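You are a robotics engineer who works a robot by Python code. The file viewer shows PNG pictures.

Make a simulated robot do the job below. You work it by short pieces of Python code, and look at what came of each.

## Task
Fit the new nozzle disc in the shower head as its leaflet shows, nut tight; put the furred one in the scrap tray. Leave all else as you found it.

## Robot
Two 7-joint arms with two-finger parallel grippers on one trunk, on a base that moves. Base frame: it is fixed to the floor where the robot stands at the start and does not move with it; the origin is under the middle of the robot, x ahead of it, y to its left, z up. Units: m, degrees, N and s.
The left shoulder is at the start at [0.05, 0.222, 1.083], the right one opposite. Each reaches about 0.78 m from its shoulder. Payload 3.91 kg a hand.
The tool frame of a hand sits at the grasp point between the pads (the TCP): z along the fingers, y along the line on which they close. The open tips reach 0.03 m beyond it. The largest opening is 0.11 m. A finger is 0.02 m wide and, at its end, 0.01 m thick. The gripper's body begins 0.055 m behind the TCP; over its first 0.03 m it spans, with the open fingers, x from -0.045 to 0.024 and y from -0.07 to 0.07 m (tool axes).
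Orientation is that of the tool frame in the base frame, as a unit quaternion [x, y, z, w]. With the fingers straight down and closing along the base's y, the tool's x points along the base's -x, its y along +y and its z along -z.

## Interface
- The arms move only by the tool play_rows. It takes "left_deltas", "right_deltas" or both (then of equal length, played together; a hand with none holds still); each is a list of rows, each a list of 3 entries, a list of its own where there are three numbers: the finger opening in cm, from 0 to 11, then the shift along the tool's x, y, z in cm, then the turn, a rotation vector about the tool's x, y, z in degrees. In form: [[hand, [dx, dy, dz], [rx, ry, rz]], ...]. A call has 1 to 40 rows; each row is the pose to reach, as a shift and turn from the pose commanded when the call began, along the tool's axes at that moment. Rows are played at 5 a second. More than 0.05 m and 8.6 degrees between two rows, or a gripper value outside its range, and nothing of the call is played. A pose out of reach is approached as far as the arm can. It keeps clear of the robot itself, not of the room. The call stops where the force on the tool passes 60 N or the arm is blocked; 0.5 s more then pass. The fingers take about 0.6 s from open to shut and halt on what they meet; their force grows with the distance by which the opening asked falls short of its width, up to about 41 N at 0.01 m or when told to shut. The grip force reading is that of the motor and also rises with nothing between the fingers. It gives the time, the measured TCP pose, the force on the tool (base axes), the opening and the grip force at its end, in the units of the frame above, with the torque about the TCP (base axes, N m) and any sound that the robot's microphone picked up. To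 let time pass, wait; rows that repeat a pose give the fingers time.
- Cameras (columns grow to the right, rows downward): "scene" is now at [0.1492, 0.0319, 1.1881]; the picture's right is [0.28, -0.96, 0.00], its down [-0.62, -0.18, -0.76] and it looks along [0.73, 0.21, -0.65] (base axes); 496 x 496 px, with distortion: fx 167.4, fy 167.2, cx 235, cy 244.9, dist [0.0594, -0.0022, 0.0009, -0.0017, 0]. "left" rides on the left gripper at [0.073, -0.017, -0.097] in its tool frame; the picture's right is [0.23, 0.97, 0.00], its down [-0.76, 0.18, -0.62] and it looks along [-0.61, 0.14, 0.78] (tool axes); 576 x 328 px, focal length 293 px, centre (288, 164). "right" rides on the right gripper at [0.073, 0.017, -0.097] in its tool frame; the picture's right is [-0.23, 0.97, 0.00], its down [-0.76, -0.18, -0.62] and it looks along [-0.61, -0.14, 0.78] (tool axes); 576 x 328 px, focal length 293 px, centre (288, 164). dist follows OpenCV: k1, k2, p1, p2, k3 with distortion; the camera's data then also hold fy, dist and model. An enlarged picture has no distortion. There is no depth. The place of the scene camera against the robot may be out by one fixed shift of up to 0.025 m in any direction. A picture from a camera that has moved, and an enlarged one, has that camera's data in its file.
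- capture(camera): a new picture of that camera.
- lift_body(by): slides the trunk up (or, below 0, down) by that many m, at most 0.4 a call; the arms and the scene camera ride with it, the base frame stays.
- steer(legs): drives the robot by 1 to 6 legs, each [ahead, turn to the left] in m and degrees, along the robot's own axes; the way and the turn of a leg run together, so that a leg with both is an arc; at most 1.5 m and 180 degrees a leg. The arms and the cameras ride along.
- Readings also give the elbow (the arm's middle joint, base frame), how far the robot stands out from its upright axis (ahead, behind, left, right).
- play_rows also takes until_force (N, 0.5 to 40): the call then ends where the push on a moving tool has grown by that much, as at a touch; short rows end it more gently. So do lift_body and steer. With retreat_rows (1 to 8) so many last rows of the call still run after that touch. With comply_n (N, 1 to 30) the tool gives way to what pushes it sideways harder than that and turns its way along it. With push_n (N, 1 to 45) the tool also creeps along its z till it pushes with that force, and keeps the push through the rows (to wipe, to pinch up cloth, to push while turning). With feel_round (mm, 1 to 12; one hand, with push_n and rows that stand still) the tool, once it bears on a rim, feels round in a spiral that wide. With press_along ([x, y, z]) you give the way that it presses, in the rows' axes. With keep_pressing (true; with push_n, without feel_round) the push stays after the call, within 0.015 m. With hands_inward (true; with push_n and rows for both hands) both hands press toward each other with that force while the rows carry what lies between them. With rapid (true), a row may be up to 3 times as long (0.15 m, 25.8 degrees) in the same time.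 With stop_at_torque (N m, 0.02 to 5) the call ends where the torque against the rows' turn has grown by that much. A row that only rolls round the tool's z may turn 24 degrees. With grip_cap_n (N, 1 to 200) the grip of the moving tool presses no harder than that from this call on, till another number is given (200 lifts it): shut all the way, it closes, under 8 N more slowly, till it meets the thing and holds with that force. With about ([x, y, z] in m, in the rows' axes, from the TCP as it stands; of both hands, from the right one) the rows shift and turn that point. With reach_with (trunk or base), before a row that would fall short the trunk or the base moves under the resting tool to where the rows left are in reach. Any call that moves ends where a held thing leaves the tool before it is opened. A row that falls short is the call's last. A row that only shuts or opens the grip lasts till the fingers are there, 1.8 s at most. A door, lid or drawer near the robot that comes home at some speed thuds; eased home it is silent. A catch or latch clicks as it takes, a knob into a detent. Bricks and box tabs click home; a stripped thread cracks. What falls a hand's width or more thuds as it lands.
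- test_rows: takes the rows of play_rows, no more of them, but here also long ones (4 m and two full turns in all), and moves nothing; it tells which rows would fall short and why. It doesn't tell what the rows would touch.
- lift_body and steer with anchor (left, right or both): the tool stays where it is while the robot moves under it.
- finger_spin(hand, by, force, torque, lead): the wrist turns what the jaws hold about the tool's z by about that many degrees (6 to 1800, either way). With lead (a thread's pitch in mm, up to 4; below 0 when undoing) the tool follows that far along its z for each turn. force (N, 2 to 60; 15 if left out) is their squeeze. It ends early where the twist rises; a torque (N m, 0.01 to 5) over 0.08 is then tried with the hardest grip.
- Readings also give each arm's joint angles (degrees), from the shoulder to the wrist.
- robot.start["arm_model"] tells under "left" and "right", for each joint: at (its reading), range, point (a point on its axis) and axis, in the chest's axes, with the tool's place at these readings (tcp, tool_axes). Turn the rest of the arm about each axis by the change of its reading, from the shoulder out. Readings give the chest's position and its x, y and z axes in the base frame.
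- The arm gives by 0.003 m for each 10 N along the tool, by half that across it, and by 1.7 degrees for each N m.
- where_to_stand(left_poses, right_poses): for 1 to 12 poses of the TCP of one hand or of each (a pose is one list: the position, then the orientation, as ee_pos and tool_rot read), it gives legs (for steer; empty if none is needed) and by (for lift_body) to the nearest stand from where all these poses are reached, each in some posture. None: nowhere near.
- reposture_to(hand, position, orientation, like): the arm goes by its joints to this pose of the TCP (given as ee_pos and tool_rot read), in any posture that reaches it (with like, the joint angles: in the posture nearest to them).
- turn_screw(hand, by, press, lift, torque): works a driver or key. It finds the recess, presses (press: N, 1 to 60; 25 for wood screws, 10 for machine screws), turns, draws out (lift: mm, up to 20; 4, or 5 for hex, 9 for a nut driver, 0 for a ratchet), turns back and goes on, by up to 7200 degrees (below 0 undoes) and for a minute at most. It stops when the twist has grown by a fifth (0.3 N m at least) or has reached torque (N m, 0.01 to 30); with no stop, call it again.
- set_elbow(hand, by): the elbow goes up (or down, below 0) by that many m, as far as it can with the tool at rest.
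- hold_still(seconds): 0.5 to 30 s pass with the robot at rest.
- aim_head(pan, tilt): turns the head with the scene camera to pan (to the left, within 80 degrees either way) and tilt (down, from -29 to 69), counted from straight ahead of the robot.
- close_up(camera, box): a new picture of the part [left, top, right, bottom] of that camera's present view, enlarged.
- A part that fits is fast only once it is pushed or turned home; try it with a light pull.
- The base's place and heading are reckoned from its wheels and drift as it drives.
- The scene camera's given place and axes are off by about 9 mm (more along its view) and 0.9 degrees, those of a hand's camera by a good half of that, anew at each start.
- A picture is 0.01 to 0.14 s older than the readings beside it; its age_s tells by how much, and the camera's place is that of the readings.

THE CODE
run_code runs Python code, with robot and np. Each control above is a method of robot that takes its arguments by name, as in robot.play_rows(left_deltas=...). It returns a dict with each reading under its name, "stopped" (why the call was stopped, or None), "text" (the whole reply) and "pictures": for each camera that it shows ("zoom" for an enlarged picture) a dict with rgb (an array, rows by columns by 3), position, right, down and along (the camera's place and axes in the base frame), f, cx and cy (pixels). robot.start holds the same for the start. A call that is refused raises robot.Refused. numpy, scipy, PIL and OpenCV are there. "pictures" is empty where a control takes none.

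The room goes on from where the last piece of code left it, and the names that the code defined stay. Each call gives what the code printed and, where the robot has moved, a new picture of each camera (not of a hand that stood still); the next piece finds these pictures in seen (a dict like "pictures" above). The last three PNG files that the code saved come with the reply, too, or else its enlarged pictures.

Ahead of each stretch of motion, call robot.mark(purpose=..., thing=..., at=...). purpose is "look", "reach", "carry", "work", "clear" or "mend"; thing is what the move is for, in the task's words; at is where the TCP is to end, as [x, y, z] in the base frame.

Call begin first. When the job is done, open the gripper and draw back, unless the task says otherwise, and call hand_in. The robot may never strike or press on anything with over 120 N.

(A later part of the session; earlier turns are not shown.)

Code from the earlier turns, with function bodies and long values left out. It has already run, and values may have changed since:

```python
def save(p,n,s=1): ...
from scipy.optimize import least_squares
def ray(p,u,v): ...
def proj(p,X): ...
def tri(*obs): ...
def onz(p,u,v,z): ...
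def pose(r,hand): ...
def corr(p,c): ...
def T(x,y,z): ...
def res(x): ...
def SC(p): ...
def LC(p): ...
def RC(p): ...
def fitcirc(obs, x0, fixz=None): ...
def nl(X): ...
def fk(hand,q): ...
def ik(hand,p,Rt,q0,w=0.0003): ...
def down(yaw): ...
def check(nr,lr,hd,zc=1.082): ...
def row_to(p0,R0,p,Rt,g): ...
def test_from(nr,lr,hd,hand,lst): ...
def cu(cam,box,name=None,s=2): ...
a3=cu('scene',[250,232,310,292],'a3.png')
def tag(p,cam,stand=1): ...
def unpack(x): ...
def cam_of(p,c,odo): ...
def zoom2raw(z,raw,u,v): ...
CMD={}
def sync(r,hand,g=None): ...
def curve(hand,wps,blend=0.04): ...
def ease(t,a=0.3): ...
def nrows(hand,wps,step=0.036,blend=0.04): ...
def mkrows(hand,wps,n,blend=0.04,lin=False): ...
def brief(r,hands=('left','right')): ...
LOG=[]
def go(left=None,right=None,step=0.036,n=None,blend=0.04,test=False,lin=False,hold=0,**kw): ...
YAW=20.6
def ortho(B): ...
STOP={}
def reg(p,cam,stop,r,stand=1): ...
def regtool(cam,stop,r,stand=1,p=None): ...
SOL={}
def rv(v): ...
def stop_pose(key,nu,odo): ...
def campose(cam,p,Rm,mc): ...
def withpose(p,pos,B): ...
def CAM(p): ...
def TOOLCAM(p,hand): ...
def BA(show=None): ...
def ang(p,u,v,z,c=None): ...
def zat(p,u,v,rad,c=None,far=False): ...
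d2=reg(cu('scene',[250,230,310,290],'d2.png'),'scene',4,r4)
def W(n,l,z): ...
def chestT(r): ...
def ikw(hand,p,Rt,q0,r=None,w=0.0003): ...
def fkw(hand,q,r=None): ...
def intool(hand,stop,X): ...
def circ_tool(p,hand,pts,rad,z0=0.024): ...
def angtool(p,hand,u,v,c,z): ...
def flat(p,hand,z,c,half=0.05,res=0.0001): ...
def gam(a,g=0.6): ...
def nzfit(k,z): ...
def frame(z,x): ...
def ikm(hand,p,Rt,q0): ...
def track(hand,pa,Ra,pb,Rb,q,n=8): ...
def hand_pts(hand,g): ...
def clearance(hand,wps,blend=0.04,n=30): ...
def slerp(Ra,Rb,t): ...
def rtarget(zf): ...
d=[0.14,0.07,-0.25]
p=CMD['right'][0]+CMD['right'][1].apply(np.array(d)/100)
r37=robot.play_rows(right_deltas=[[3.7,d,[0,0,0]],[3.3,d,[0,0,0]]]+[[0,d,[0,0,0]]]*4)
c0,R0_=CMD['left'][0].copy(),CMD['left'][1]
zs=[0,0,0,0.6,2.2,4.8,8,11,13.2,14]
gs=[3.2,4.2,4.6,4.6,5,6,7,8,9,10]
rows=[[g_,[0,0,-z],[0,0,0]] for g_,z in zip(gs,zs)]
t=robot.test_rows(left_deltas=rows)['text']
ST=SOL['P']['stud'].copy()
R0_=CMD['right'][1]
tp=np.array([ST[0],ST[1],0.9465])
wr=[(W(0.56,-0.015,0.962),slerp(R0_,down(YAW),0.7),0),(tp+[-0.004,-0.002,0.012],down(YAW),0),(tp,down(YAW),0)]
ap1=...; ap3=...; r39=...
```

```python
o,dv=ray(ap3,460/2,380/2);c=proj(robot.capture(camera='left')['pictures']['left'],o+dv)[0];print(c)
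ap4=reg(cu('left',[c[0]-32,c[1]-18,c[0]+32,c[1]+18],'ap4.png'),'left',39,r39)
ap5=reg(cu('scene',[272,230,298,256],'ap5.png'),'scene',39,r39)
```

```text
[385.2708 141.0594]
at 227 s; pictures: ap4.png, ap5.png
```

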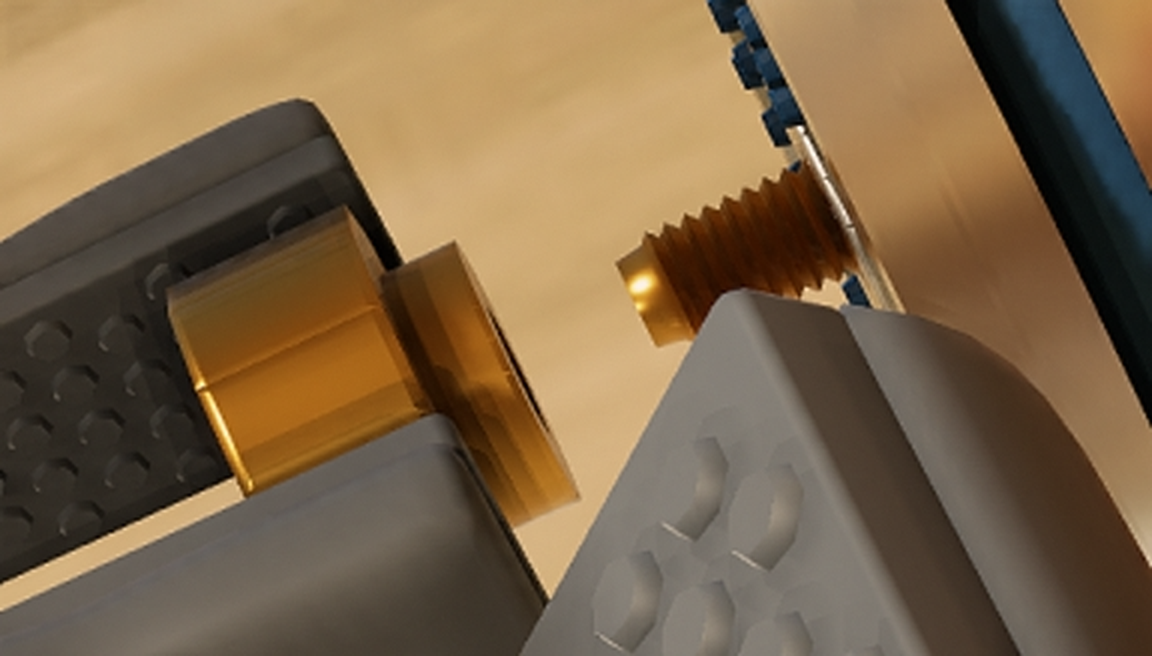

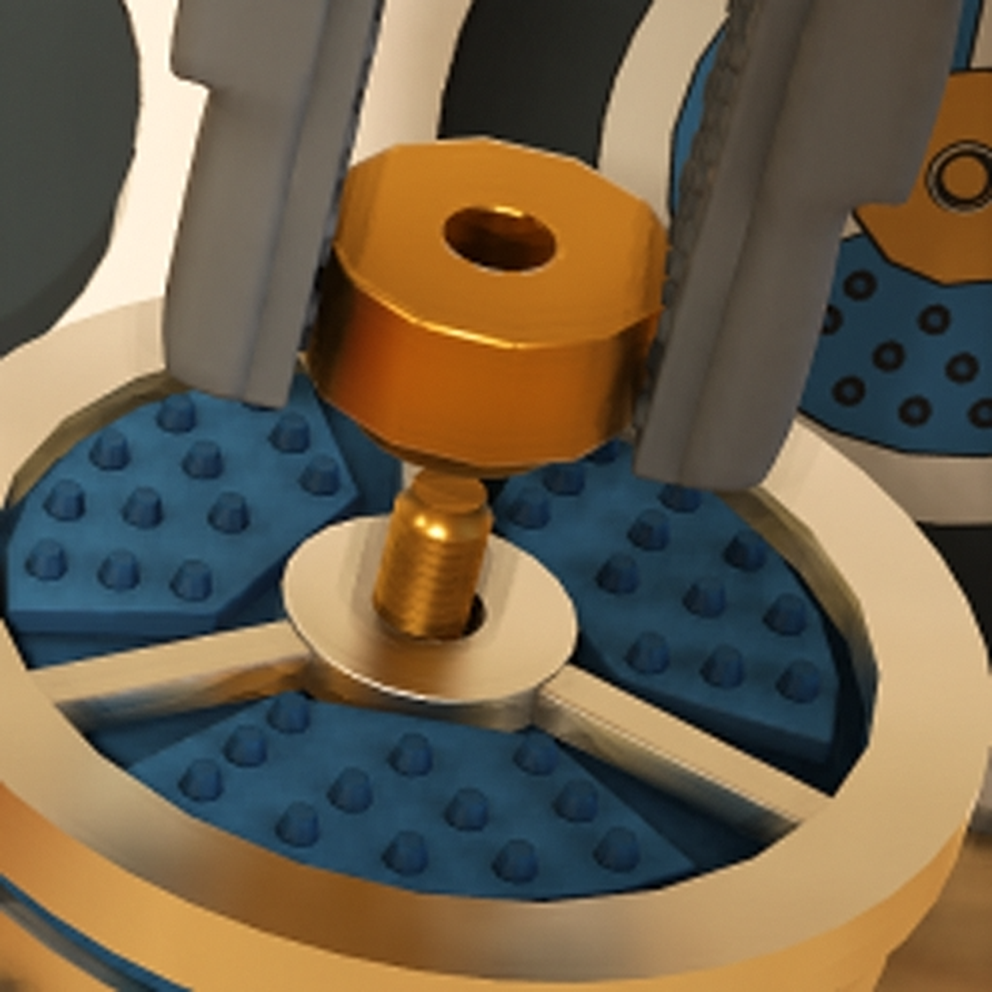

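```python
cL,cS,cR=CAM(ap4),CAM(ap5),CAM(ap1)
Sx,e=tri((cL,636/2,305/2),(cS,450/2,490/2));print('stud',Sx,e)
# work relative to the stud so that camera offsets cancel
def rel(c,uvn,uvs,Xn): return (proj(c,Xn)[0]-proj(c,Sx)[0])-(np.array(uvn)-np.array(uvs))/2
s=least_squares(lambda x:np.r_[rel(cS,(500,238),(450,490),x[:3])/cS['f'],rel(cL,(517,370),(636,305),x[:3]-[0,0,x[3]])/cL['f'],(x[3]-0.0168)*2]*1000,np.r_[Sx+[0,0,0.025],0.0168])
print('nut top - stud',s.x[:3]-Sx,nl(s.x[:3]-Sx),s.x[3],s.fun)
print('right+scene',tri((cR,592/2,402/2),(cS,500/2,238/2)))
```

```text
stud [0.585  0.2186 0.9059] [0.0003, 0.0003]
nut top - stud [-0.0001  0.0008  0.0249] [0.0002 0.0008 0.0249] 0.016924679506881073 [ 0.0809  0.2898 -0.0758  0.2088  0.2494]
right+scene (array([0.5862, 0.2201, 0.9295]), [0.0003, 0.0003])
at 227 s; pictures: none, as the robot has not moved
```

```python
c0=CMD['right'][0]+[0.0,-0.0008,0]
r40=go(right=[(c0-[0,0,0.003],YAW,0),(c0-[0,0,0.021],YAW,0)],n=12,lin=True,until_force=4,blend=0.001)
aq1=reg(cu('left',[c[0]-32,c[1]-22,c[0]+40,c[1]+18],'aq1.png'),'left',40,r40);aq2=reg(cu('scene',[265,228,305,268],'aq2.png'),'scene',40,r40)
```

```text
t 229.7 stopped: stopped in row 10 (right hand): the force on the tool changed by as much as was asked; the commanded pose now lies on the row's line, as far along as the tool got
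right [0.5855 0.2196 0.9329] rpy [ 0.29  0.3  20.4 ] cmd [0.5855 0.2196 0.9329] F [0.7, 1.2, 0.2] M [0.0, 0.01, 0.01] w 0.0252 gf 41.5 q [94.2, 3.1, -88.0, 62.7, -86.9, 93.9, -119.9]
  > right joints allow a turn about the tool's z of: [290.0, -50.0]
  > stopped in row 10 (right hand): the force on the tool changed by as much as was asked; the commanded pose now lies on the row's line, as far along as the tool got
  base [0.1187, 0.0196, 20.4] chest [0.1168, 0.0221, 1.0789]
at 230 s; pictures: scene, right, aq1.png, aq2.png
```

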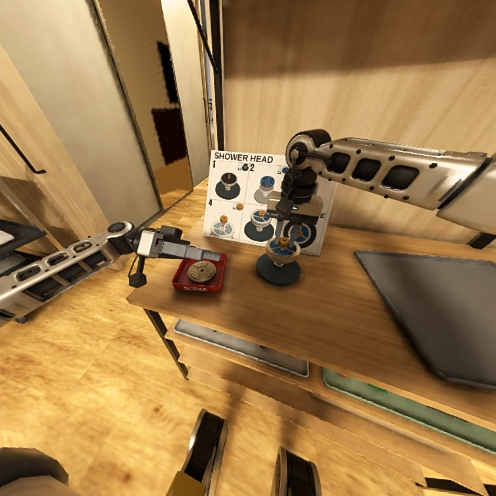

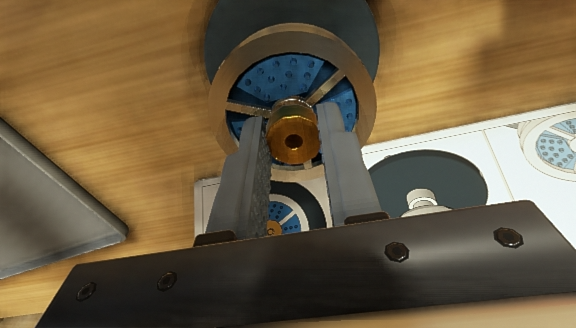

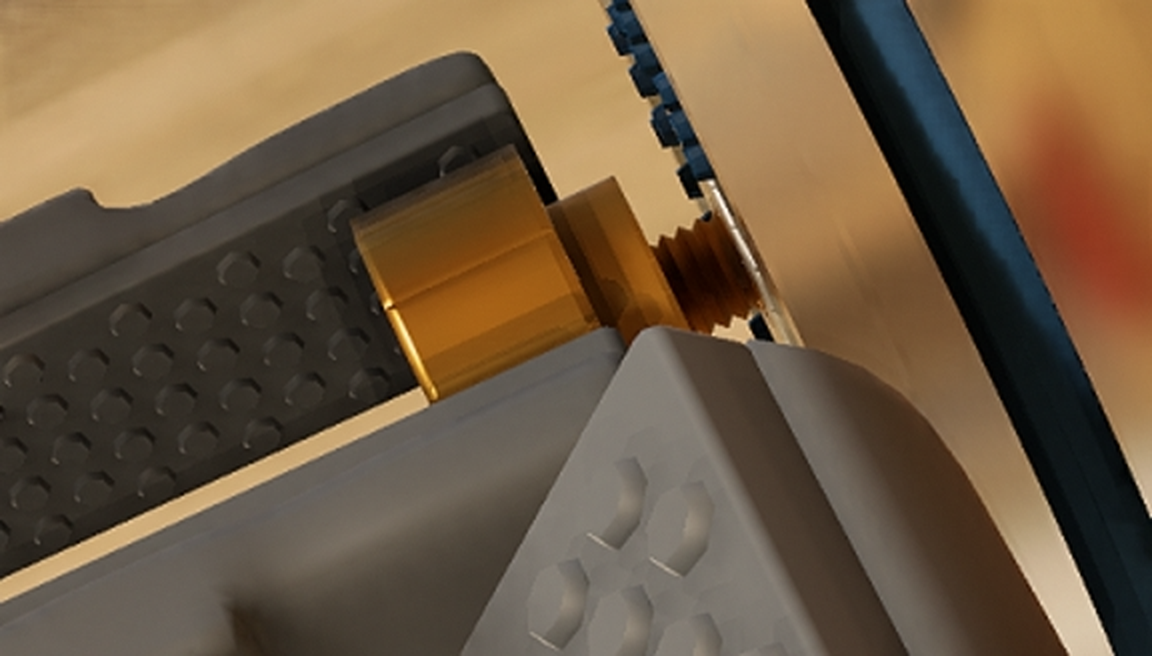

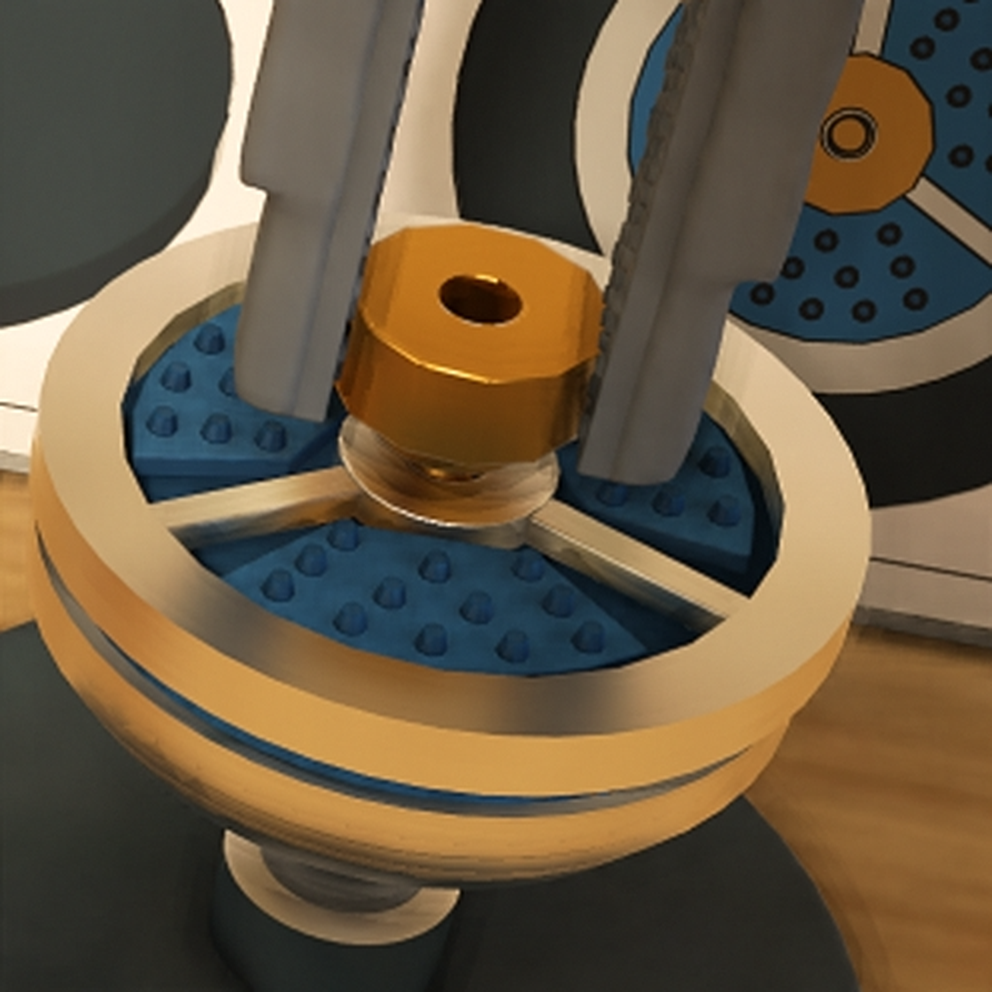

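```python
angs=[8,24,44,66,88,110,132,154,176,198,216,226]
rows=[[0,[0,0,0.125*a_/360],[0,0,a_]] for a_ in angs]
t=robot.test_rows(right_deltas=rows)['text'];print(t)
if 'every row' in t:
    robot.mark(purpose='work',thing='nut',at=[0.5855,0.2192,0.932])
    r41=robot.play_rows(right_deltas=rows,push_n=3,stop_at_torque=0.2);sync(r41,'right',0);LOG.append(r41);brief(r41,['right'])
    ar1=reg(cu('left',[c[0]-32,c[1]-22,c[0]+40,c[1]+18],'ar1.png'),'left',41,r41);ar2=reg(cu('scene',[265,228,305,268],'ar2.png'),'scene',41,r41)
```

```text
every row is in reach
t 232.6 stopped: None
right [0.5863 0.2178 0.9317] rpy [ -0.25   0.06 154.59] cmd [0.5863 0.2178 0.9317] F [2.1, 2.3, 3.6] M [0.09, -0.14, 0.0] w 0.0252 gf 40.8 q [96.3, 3.3, -91.7, 63.0, -83.8, 91.4, 105.7]
  > right joints allow a turn about the tool's z of: [70.0, -270.0]
  base [0.1187, 0.0196, 20.4] chest [0.1168, 0.0222, 1.0789]
at 233 s; pictures: scene, right, ar1.png, ar2.png
```

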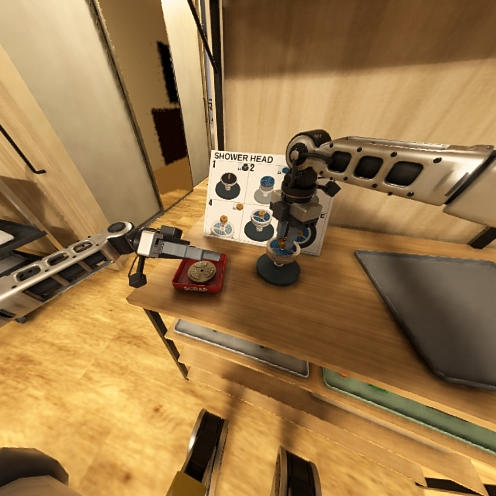

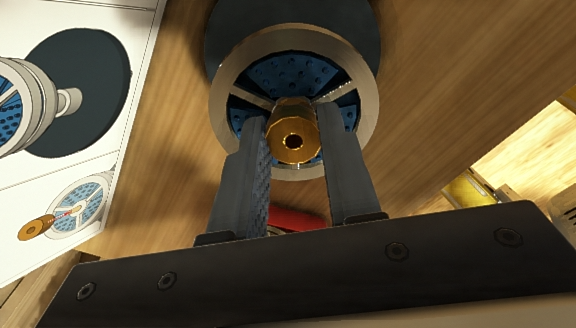

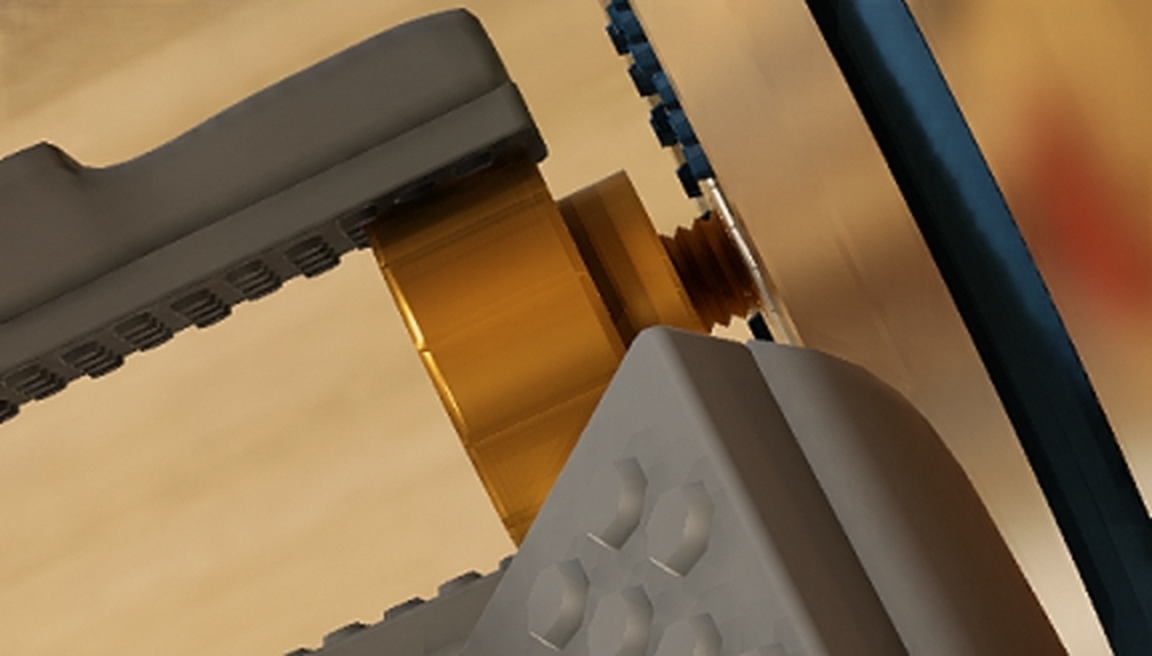

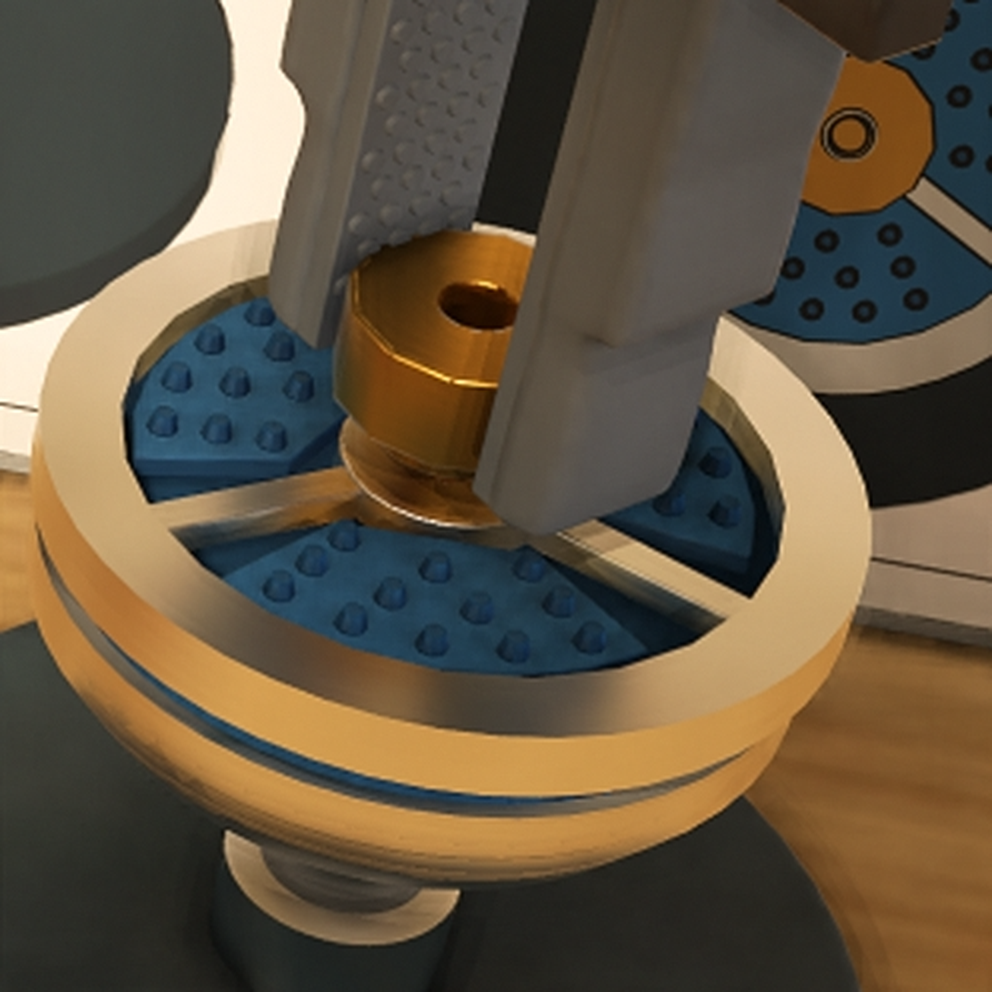

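```python
robot.mark(purpose='work',thing='nut',at=[0.5855,0.219,0.927])
r42=robot.finger_spin(hand='right',by=1380,force=15,lead=1.25);sync(r42,'right',r42['right_grip_width']*100);LOG.append(r42);brief(r42,['right'])
as1=reg(cu('left',[c[0]-32,c[1]-22,c[0]+40,c[1]+18],'as1.png'),'left',42,r42);as2=reg(cu('scene',[250,230,310,290],'as2.png'),'scene',42,r42);as3=reg(cu('right',[200,70,380,200],'as3.png'),'right',42,r42)
```

```text
t 297.6 stopped: None
right [0.5858 0.218  0.9272] rpy [ -0.08  -0.64 104.38] cmd [0.5858 0.218  0.9272] F [0.2, 0.2, -0.3] M [-0.01, -0.01, -0.01] w 0.0398 gf 0.0 q [95.3, 3.7, -90.7, 63.7, -85.1, 91.3, 156.2]
  > fingers rolled: 1130.0
  > strokes: 7
  base [0.1187, 0.0196, 20.4] chest [0.1168, 0.022, 1.0789]
at 298 s; pictures: scene, right, as1.png, as2.png, as3.png
```

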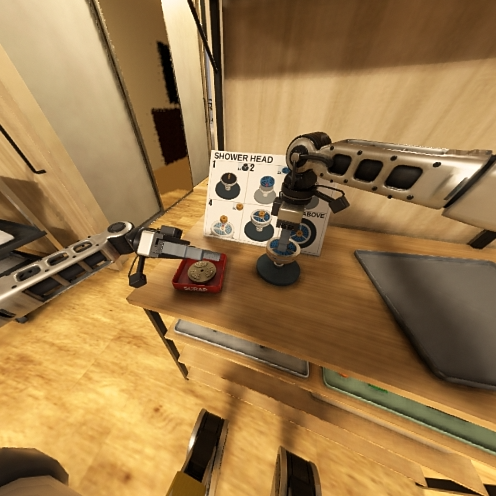

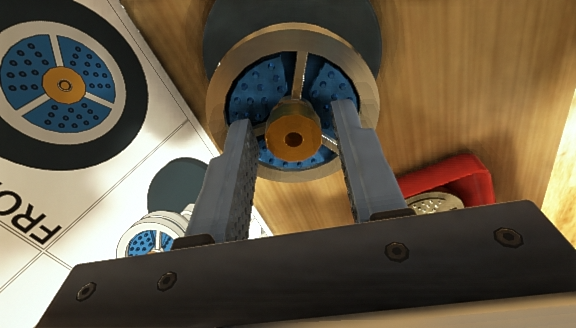

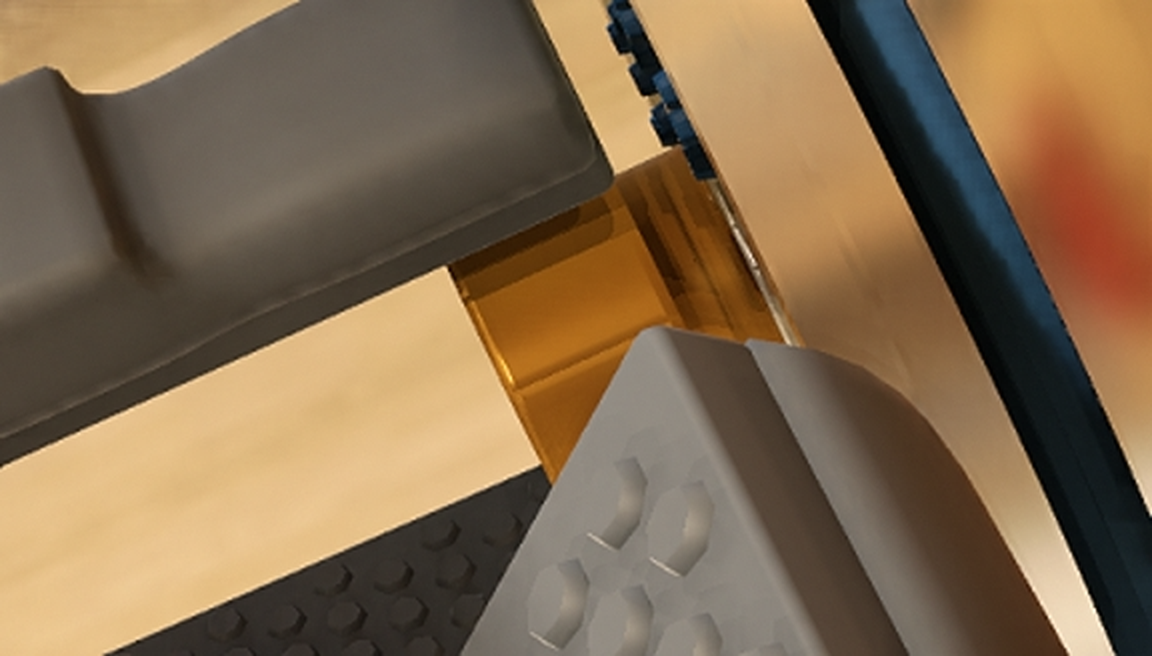

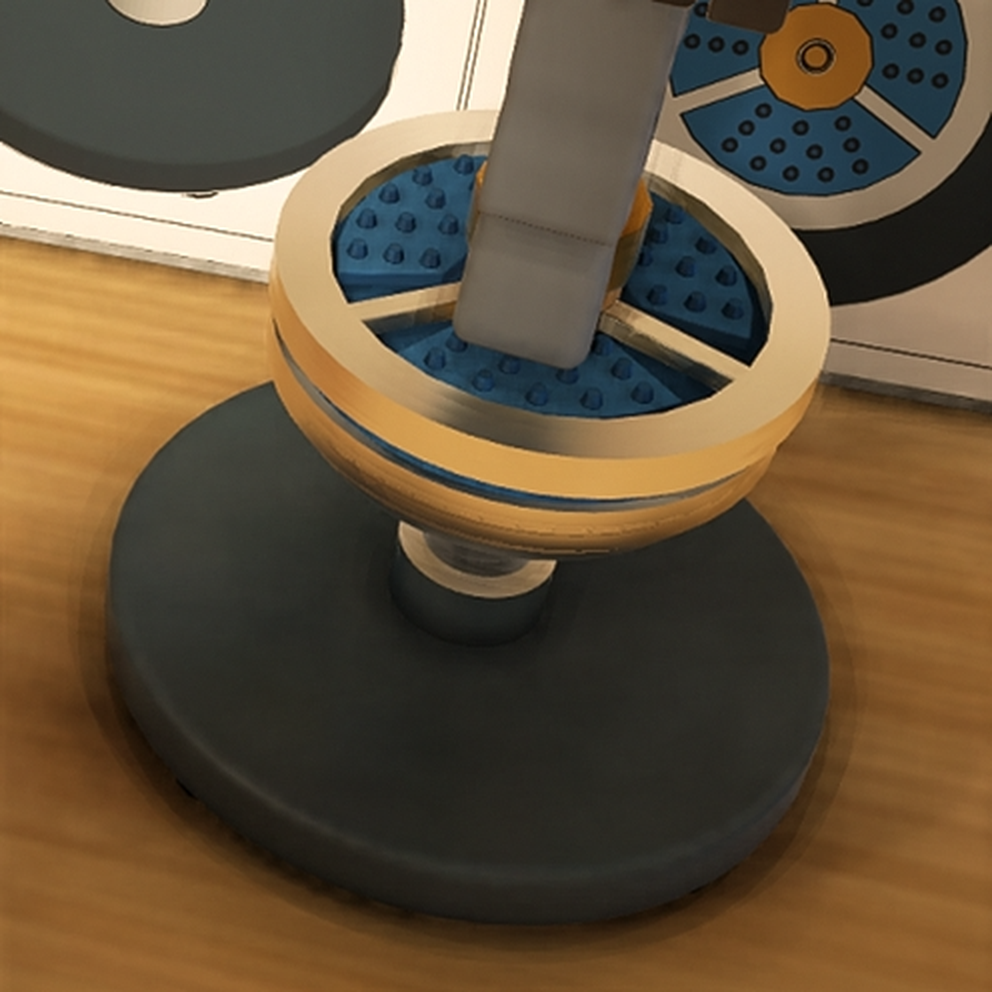

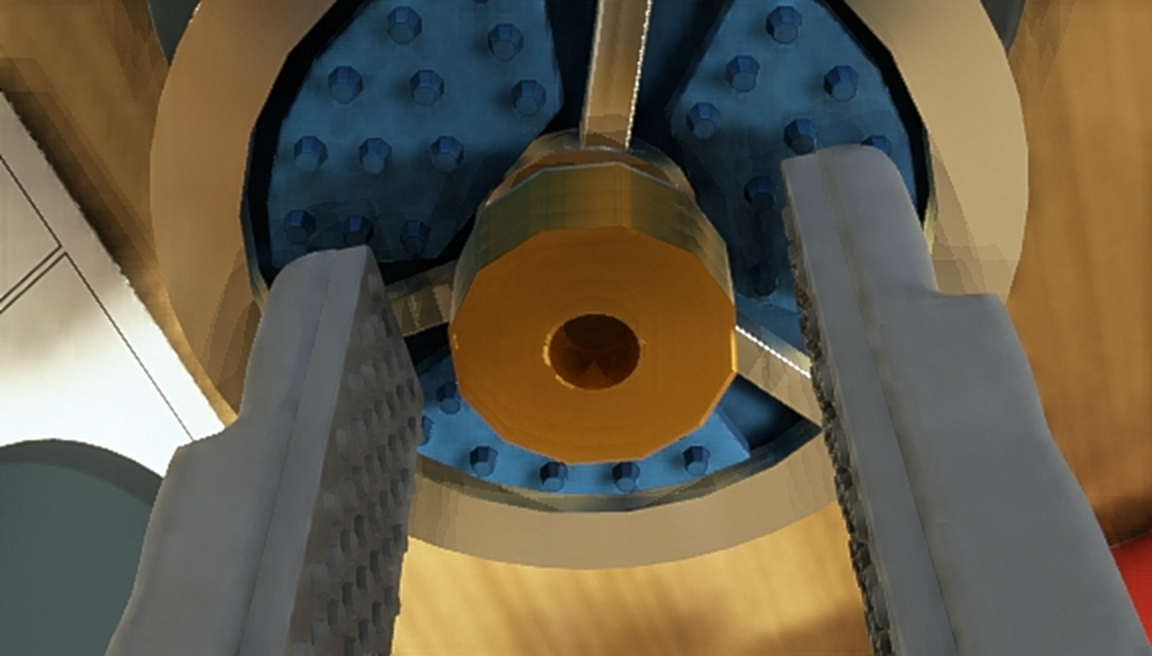

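```python
nf=[(450,328),(479,268),(540,229),(618,224),(688,252),(730,303),(736,368),(705,423),(643,459),(570,463),(502,440),(458,391)]
x,e=circ_tool(as3,'right',nf,0.01385,0.017);print('nut in tool',x,e)
back=[10,30,54,78,102,126,150,174,198,222,246,270,288,298]
rows=[[4.0,[0,0,0],[0,0,-a_]] for a_ in back]+[[0,[0,0,0],[0,0,-298]]]*4
t=robot.test_rows(right_deltas=rows)['text'];print(t)
if 'every row' in t:
    robot.mark(purpose='work',thing='nut',at=[0.5855,0.2187,0.926])
    r43=robot.play_rows(right_deltas=rows,grip_cap_n=200);sync(r43,'right',0);LOG.append(r43);brief(r43,['right'])
    at3=reg(cu('right',[200,70,380,200],'at3.png'),'right',43,r43);at2=reg(cu('scene',[250,230,310,290],'at2.png'),'scene',43,r43)
```

```text
nut in tool [ 0.     -0.      0.0185] [-0.1  0.1  0.2 -0.  -0.1 -0.1 -0.   0.1  0.1 -0.2  0.  -0. ]
every row is in reach
t 301.9 stopped: None
right [0.585  0.2177 0.9273] rpy [ 0.45 -0.42 42.71] cmd [0.585  0.2177 0.9273] F [-1.0, -1.1, -0.8] M [-0.02, -0.02, -0.02] w 0.0266 gf 41.2 q [93.1, 3.6, -87.1, 63.7, -88.5, 93.5, -142.0]
  > right joints allow a turn about the tool's z of: [310.0, -30.0]
  base [0.1187, 0.0196, 20.4] chest [0.1168, 0.022, 1.0789]
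at 302 s; pictures: scene, right, at3.png, at2.png
```

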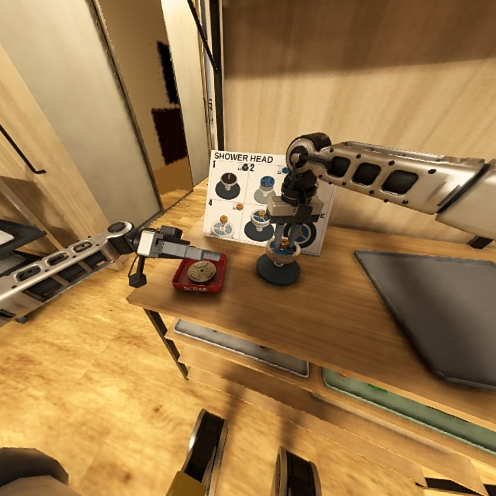

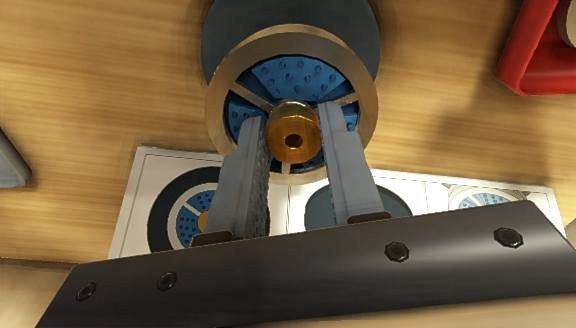

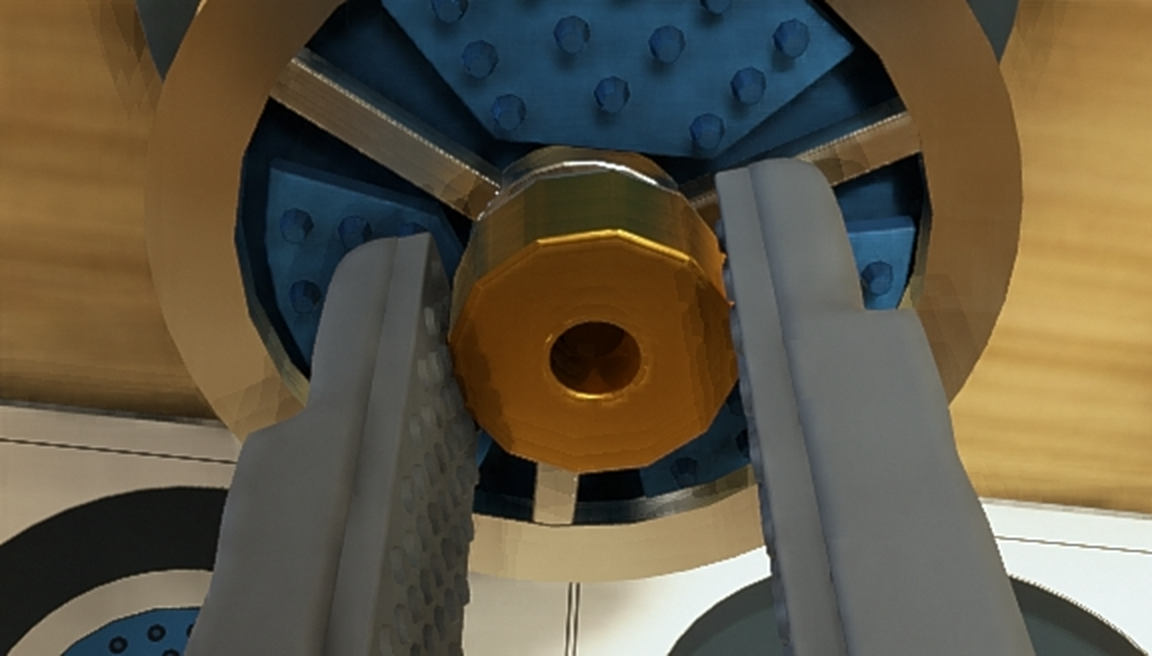

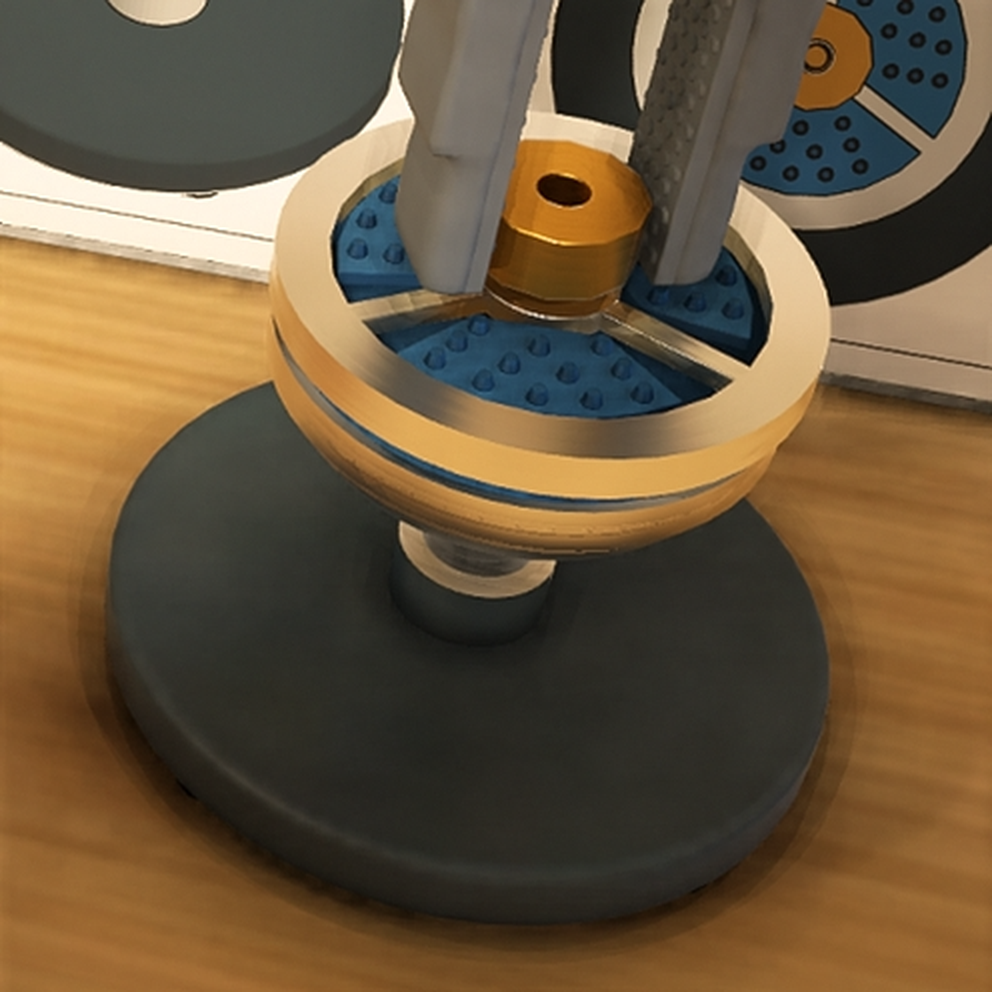

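```python
angs=[4]+list(range(12,303,10))
rows=[[0,[0,0,0.125*a_/360],[0,0,a_]] for a_ in angs]
r44=robot.play_rows(right_deltas=rows,stop_at_torque=0.1);sync(r44,'right',0);LOG.append(r44);brief(r44,['right'])
au1=reg(cu('left',[c[0]-32,c[1]-22,c[0]+40,c[1]+18],'au1.png'),'left',44,r44);au2=reg(cu('scene',[250,230,310,290],'au2.png'),'scene',44,r44);au3=reg(cu('right',[200,70,380,200],'au3.png'),'right',44,r44)
```

```text
t 304.5 stopped: stopped in row 11 (right hand): the torque grew by the amount asked; the commanded pose is now the measured one
right [0.5849 0.2181 0.927 ] rpy [  0.55   0.47 -44.56] cmd [0.5849 0.2181 0.927 ] F [-1.6, -0.4, 0.3] M [-0.01, -0.03, -0.09] w 0.0266 gf 41.5 q [93.4, 3.6, -87.7, 63.8, -88.0, 93.1, -54.7]
  > right joints allow a turn about the tool's z of: [230.0, -110.0]
  > stopped in row 11 (right hand): the torque grew by the amount asked; the commanded pose is now the measured one
  base [0.1187, 0.0197, 20.4] chest [0.1167, 0.0221, 1.0789]
at 305 s; pictures: scene, right, au1.png, au2.png, au3.png
```

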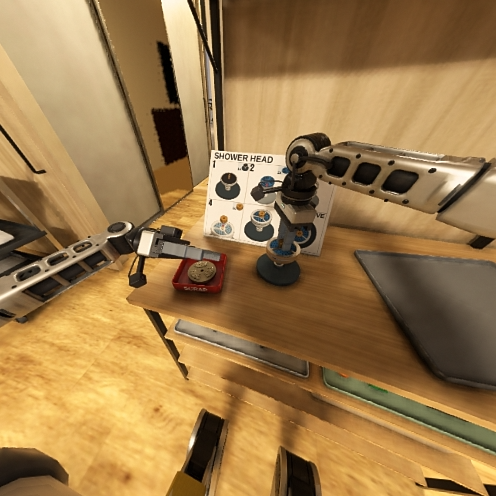

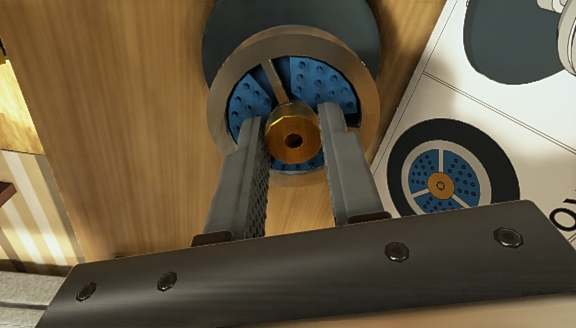

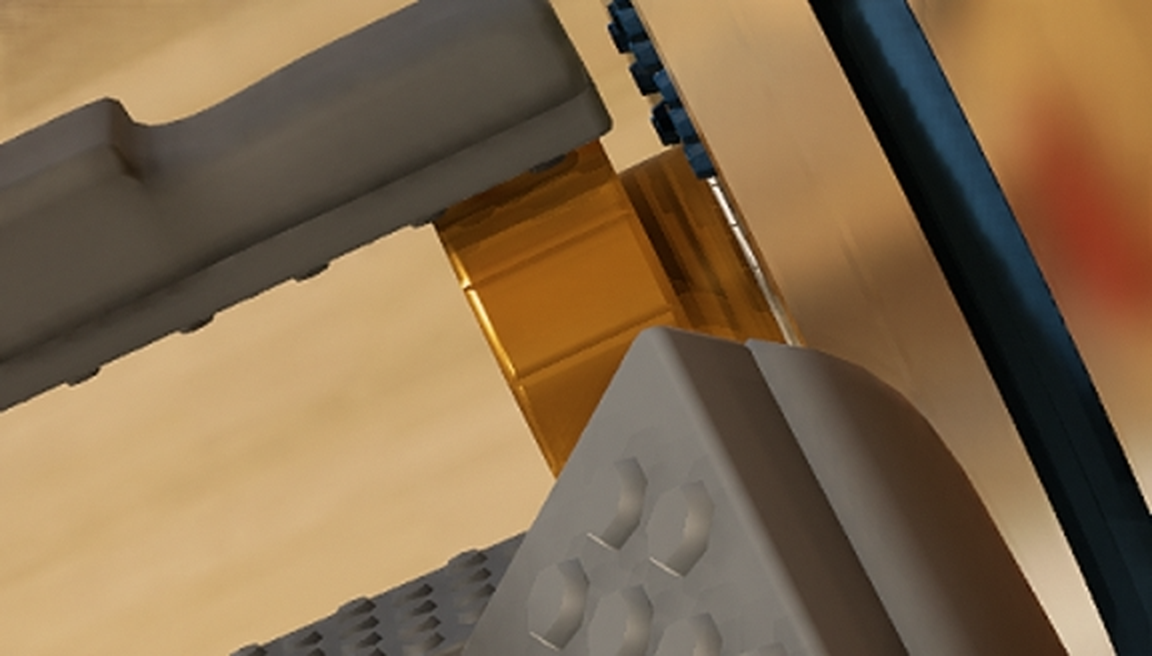

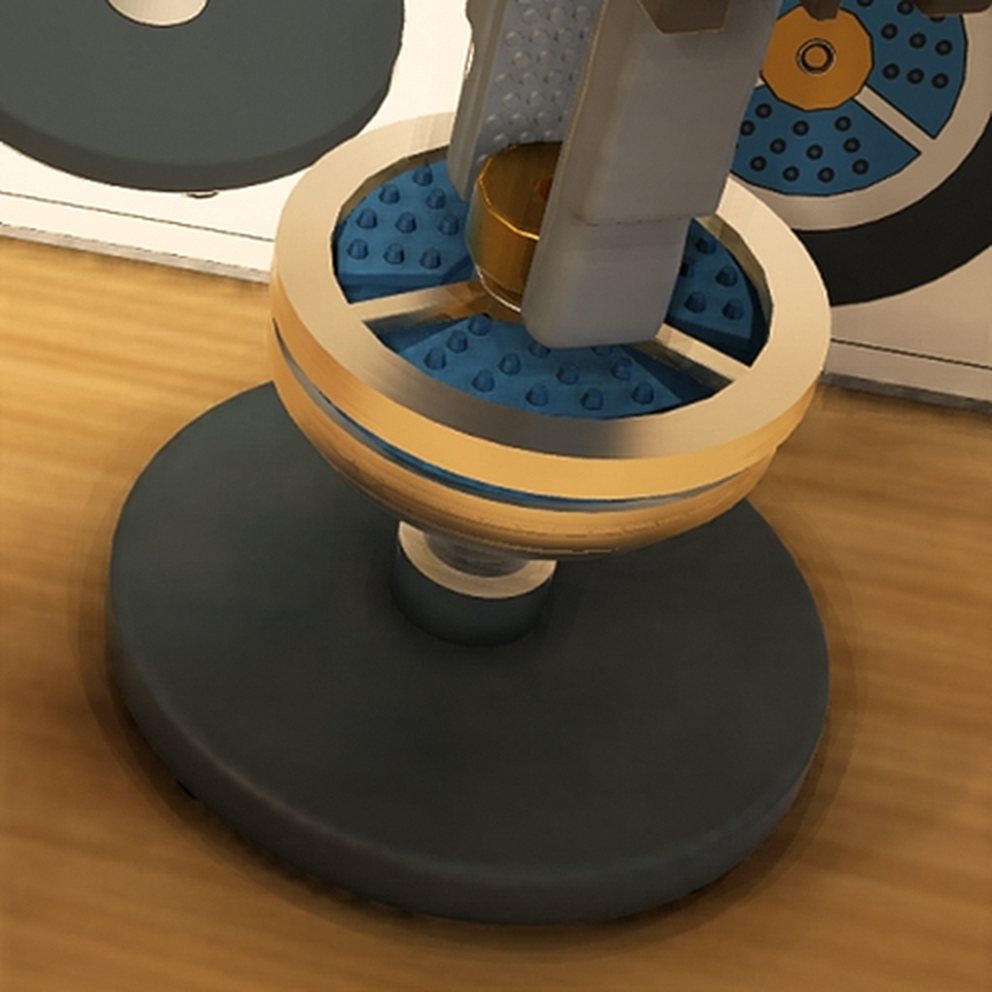

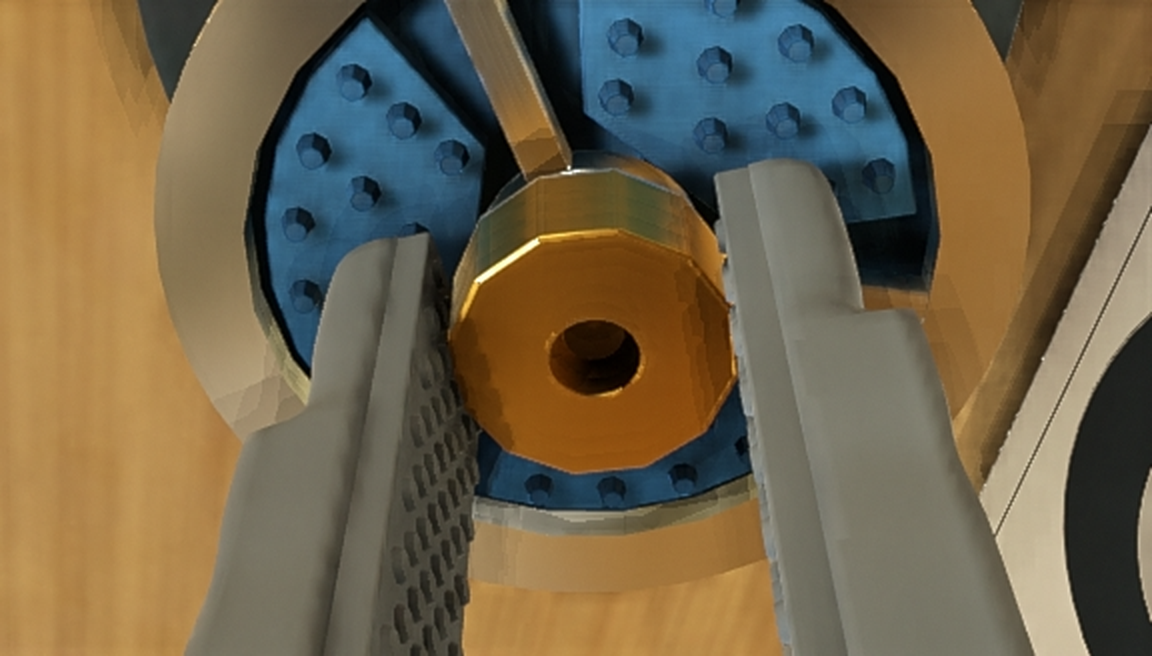

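```python
def fixcam(p,ref):
    q=dict(CAM(ref));q.update({k:p[k] for k in('f','cx','cy')});return q
print('left cam z',cL['position'])
def zside(p,u,v,rad,far=False):
    o,dv=ray(fixcam(p,ap4),u/2,v/2);c_=Sx[:2]
    if rad==0:t=((c_-o[:2])@dv[:2])/(dv[:2]@dv[:2])
    else:
        a_=dv[:2]@dv[:2];b_=2*dv[:2]@(o[:2]-c_);cc=(o[:2]-c_)@(o[:2]-c_)-rad**2;t=(-b_-np.sqrt(b_*b_-4*a_*cc))/2/a_
    return round(float(o[2]+t*dv[2]),5)
print('stud top',zside(ap4,636,305,0),'hub near edge',zside(ap4,848,222,0.0118),zside(au1,737,229,0.0118),'ring near top',zside(au1,745,232,0.045))
print('hover: nut top',zside(ap4,200,388,0.0137),'collar bottom',zside(ap4,456,241,0))
print('start of thread',zside(aq1,387,307,0.0137),zside(aq1,613,176,0))
print('after first stroke',zside(ar1,421,347,0.0137),zside(ar1,625,171,0))
print('after spin',zside(as1,513,388,0.0137),'now',zside(au1,514,378,0.0137),zside(au1,464,289,0.0137))
for n_,p_,h_,ref in (('start',d2,(561,207),[(490,609)]),('start',a3,(559,174),[(490,577)]),('before last 87 deg',at2,(564,189),[(490,597)])):
    q=CAM(p_) if (p_['cam'],p_['stop']) in STOP else None
    zc=zat(p_,*ref[0],0.0144,np.array([0.5855,0.2187]));o,dv=ray(q,h_[0]/2,h_[1]/2);t=((np.array([0.5855,0.2187])-o[:2])@dv[:2])/(dv[:2]@dv[:2]);print(n_,o[2]+t*dv[2],zc,o[2]+t*dv[2]-zc)
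av1=cu('left',[388,122,416,140],'av1.png')
```

```text
left cam z [0.2889 0.3957 0.9025]
stud top 0.90612 hub near edge 0.89339 0.89332 ring near top 0.89391
hover: nut top 0.93075 collar bottom 0.914
start of thread 0.91536 0.89867
after first stroke 0.91445 0.89784
after spin 0.91029 now 0.90995 0.91038
start 0.9095869142130936 0.8295 0.08008691421309355
start 0.9098157430813198 0.8296 0.08021574308131985
before last 87 deg 0.9100013604461593 0.8293 0.08070136044615928
at 305 s; pictures: av1.png
```

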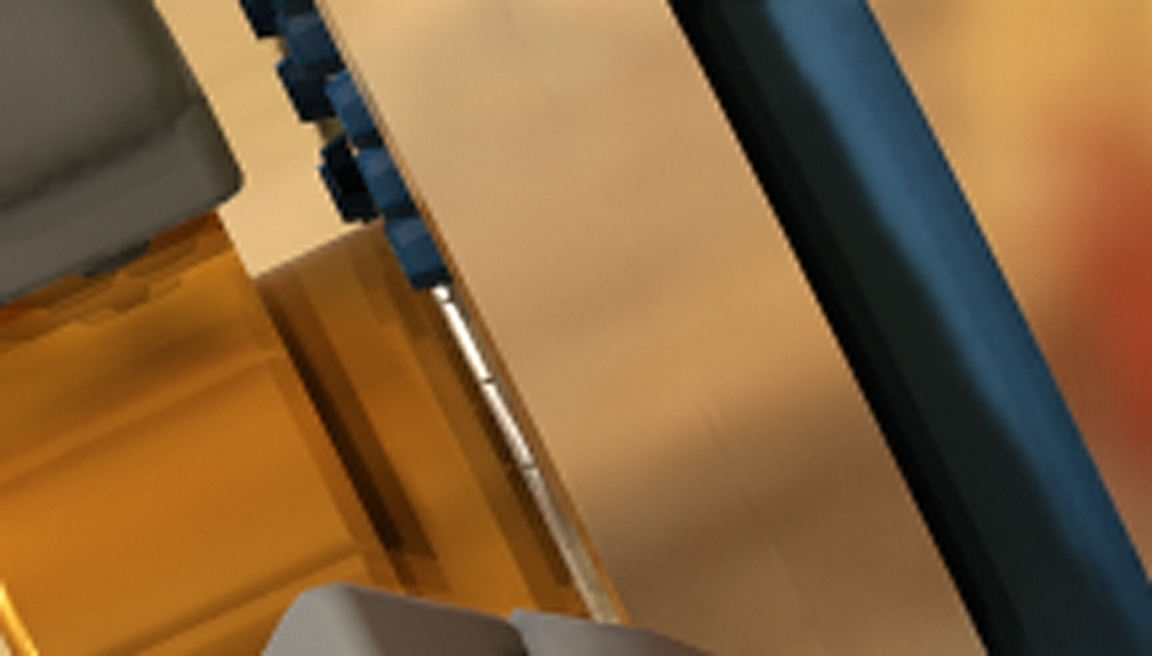

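```python
rows=[[0,[0,0,0.125*a_/360],[0,0,float(a_)]] for a_ in np.arange(2,21,2)]
r45=robot.play_rows(right_deltas=rows,stop_at_torque=0.35);sync(r45,'right',0);LOG.append(r45);brief(r45,['right'])
aw2=reg(cu('scene',[250,230,310,290],'aw2.png'),'scene',45,r45);aw3=reg(cu('right',[200,70,380,200],'aw3.png'),'right',45,r45)
```

```text
t 308.9 stopped: stopped in row 9 (right hand): the torque grew by the amount asked; the commanded pose is now the measured one
right [0.585  0.2181 0.927 ] rpy [  0.48   0.54 -59.84] cmd [0.585  0.2181 0.927 ] F [-0.1, 0.9, 0.2] M [-0.04, 0.19, -0.13] w 0.0266 gf 40.8 q [93.5, 3.7, -87.8, 63.8, -88.0, 93.0, -39.3]
  > right joints allow a turn about the tool's z of: [210.0, -130.0]
  > stopped in row 9 (right hand): the torque grew by the amount asked; the commanded pose is now the measured one
  base [0.1186, 0.0196, 20.4] chest [0.1167, 0.0221, 1.0789]
at 309 s; pictures: scene, right, aw2.png, aw3.png
```

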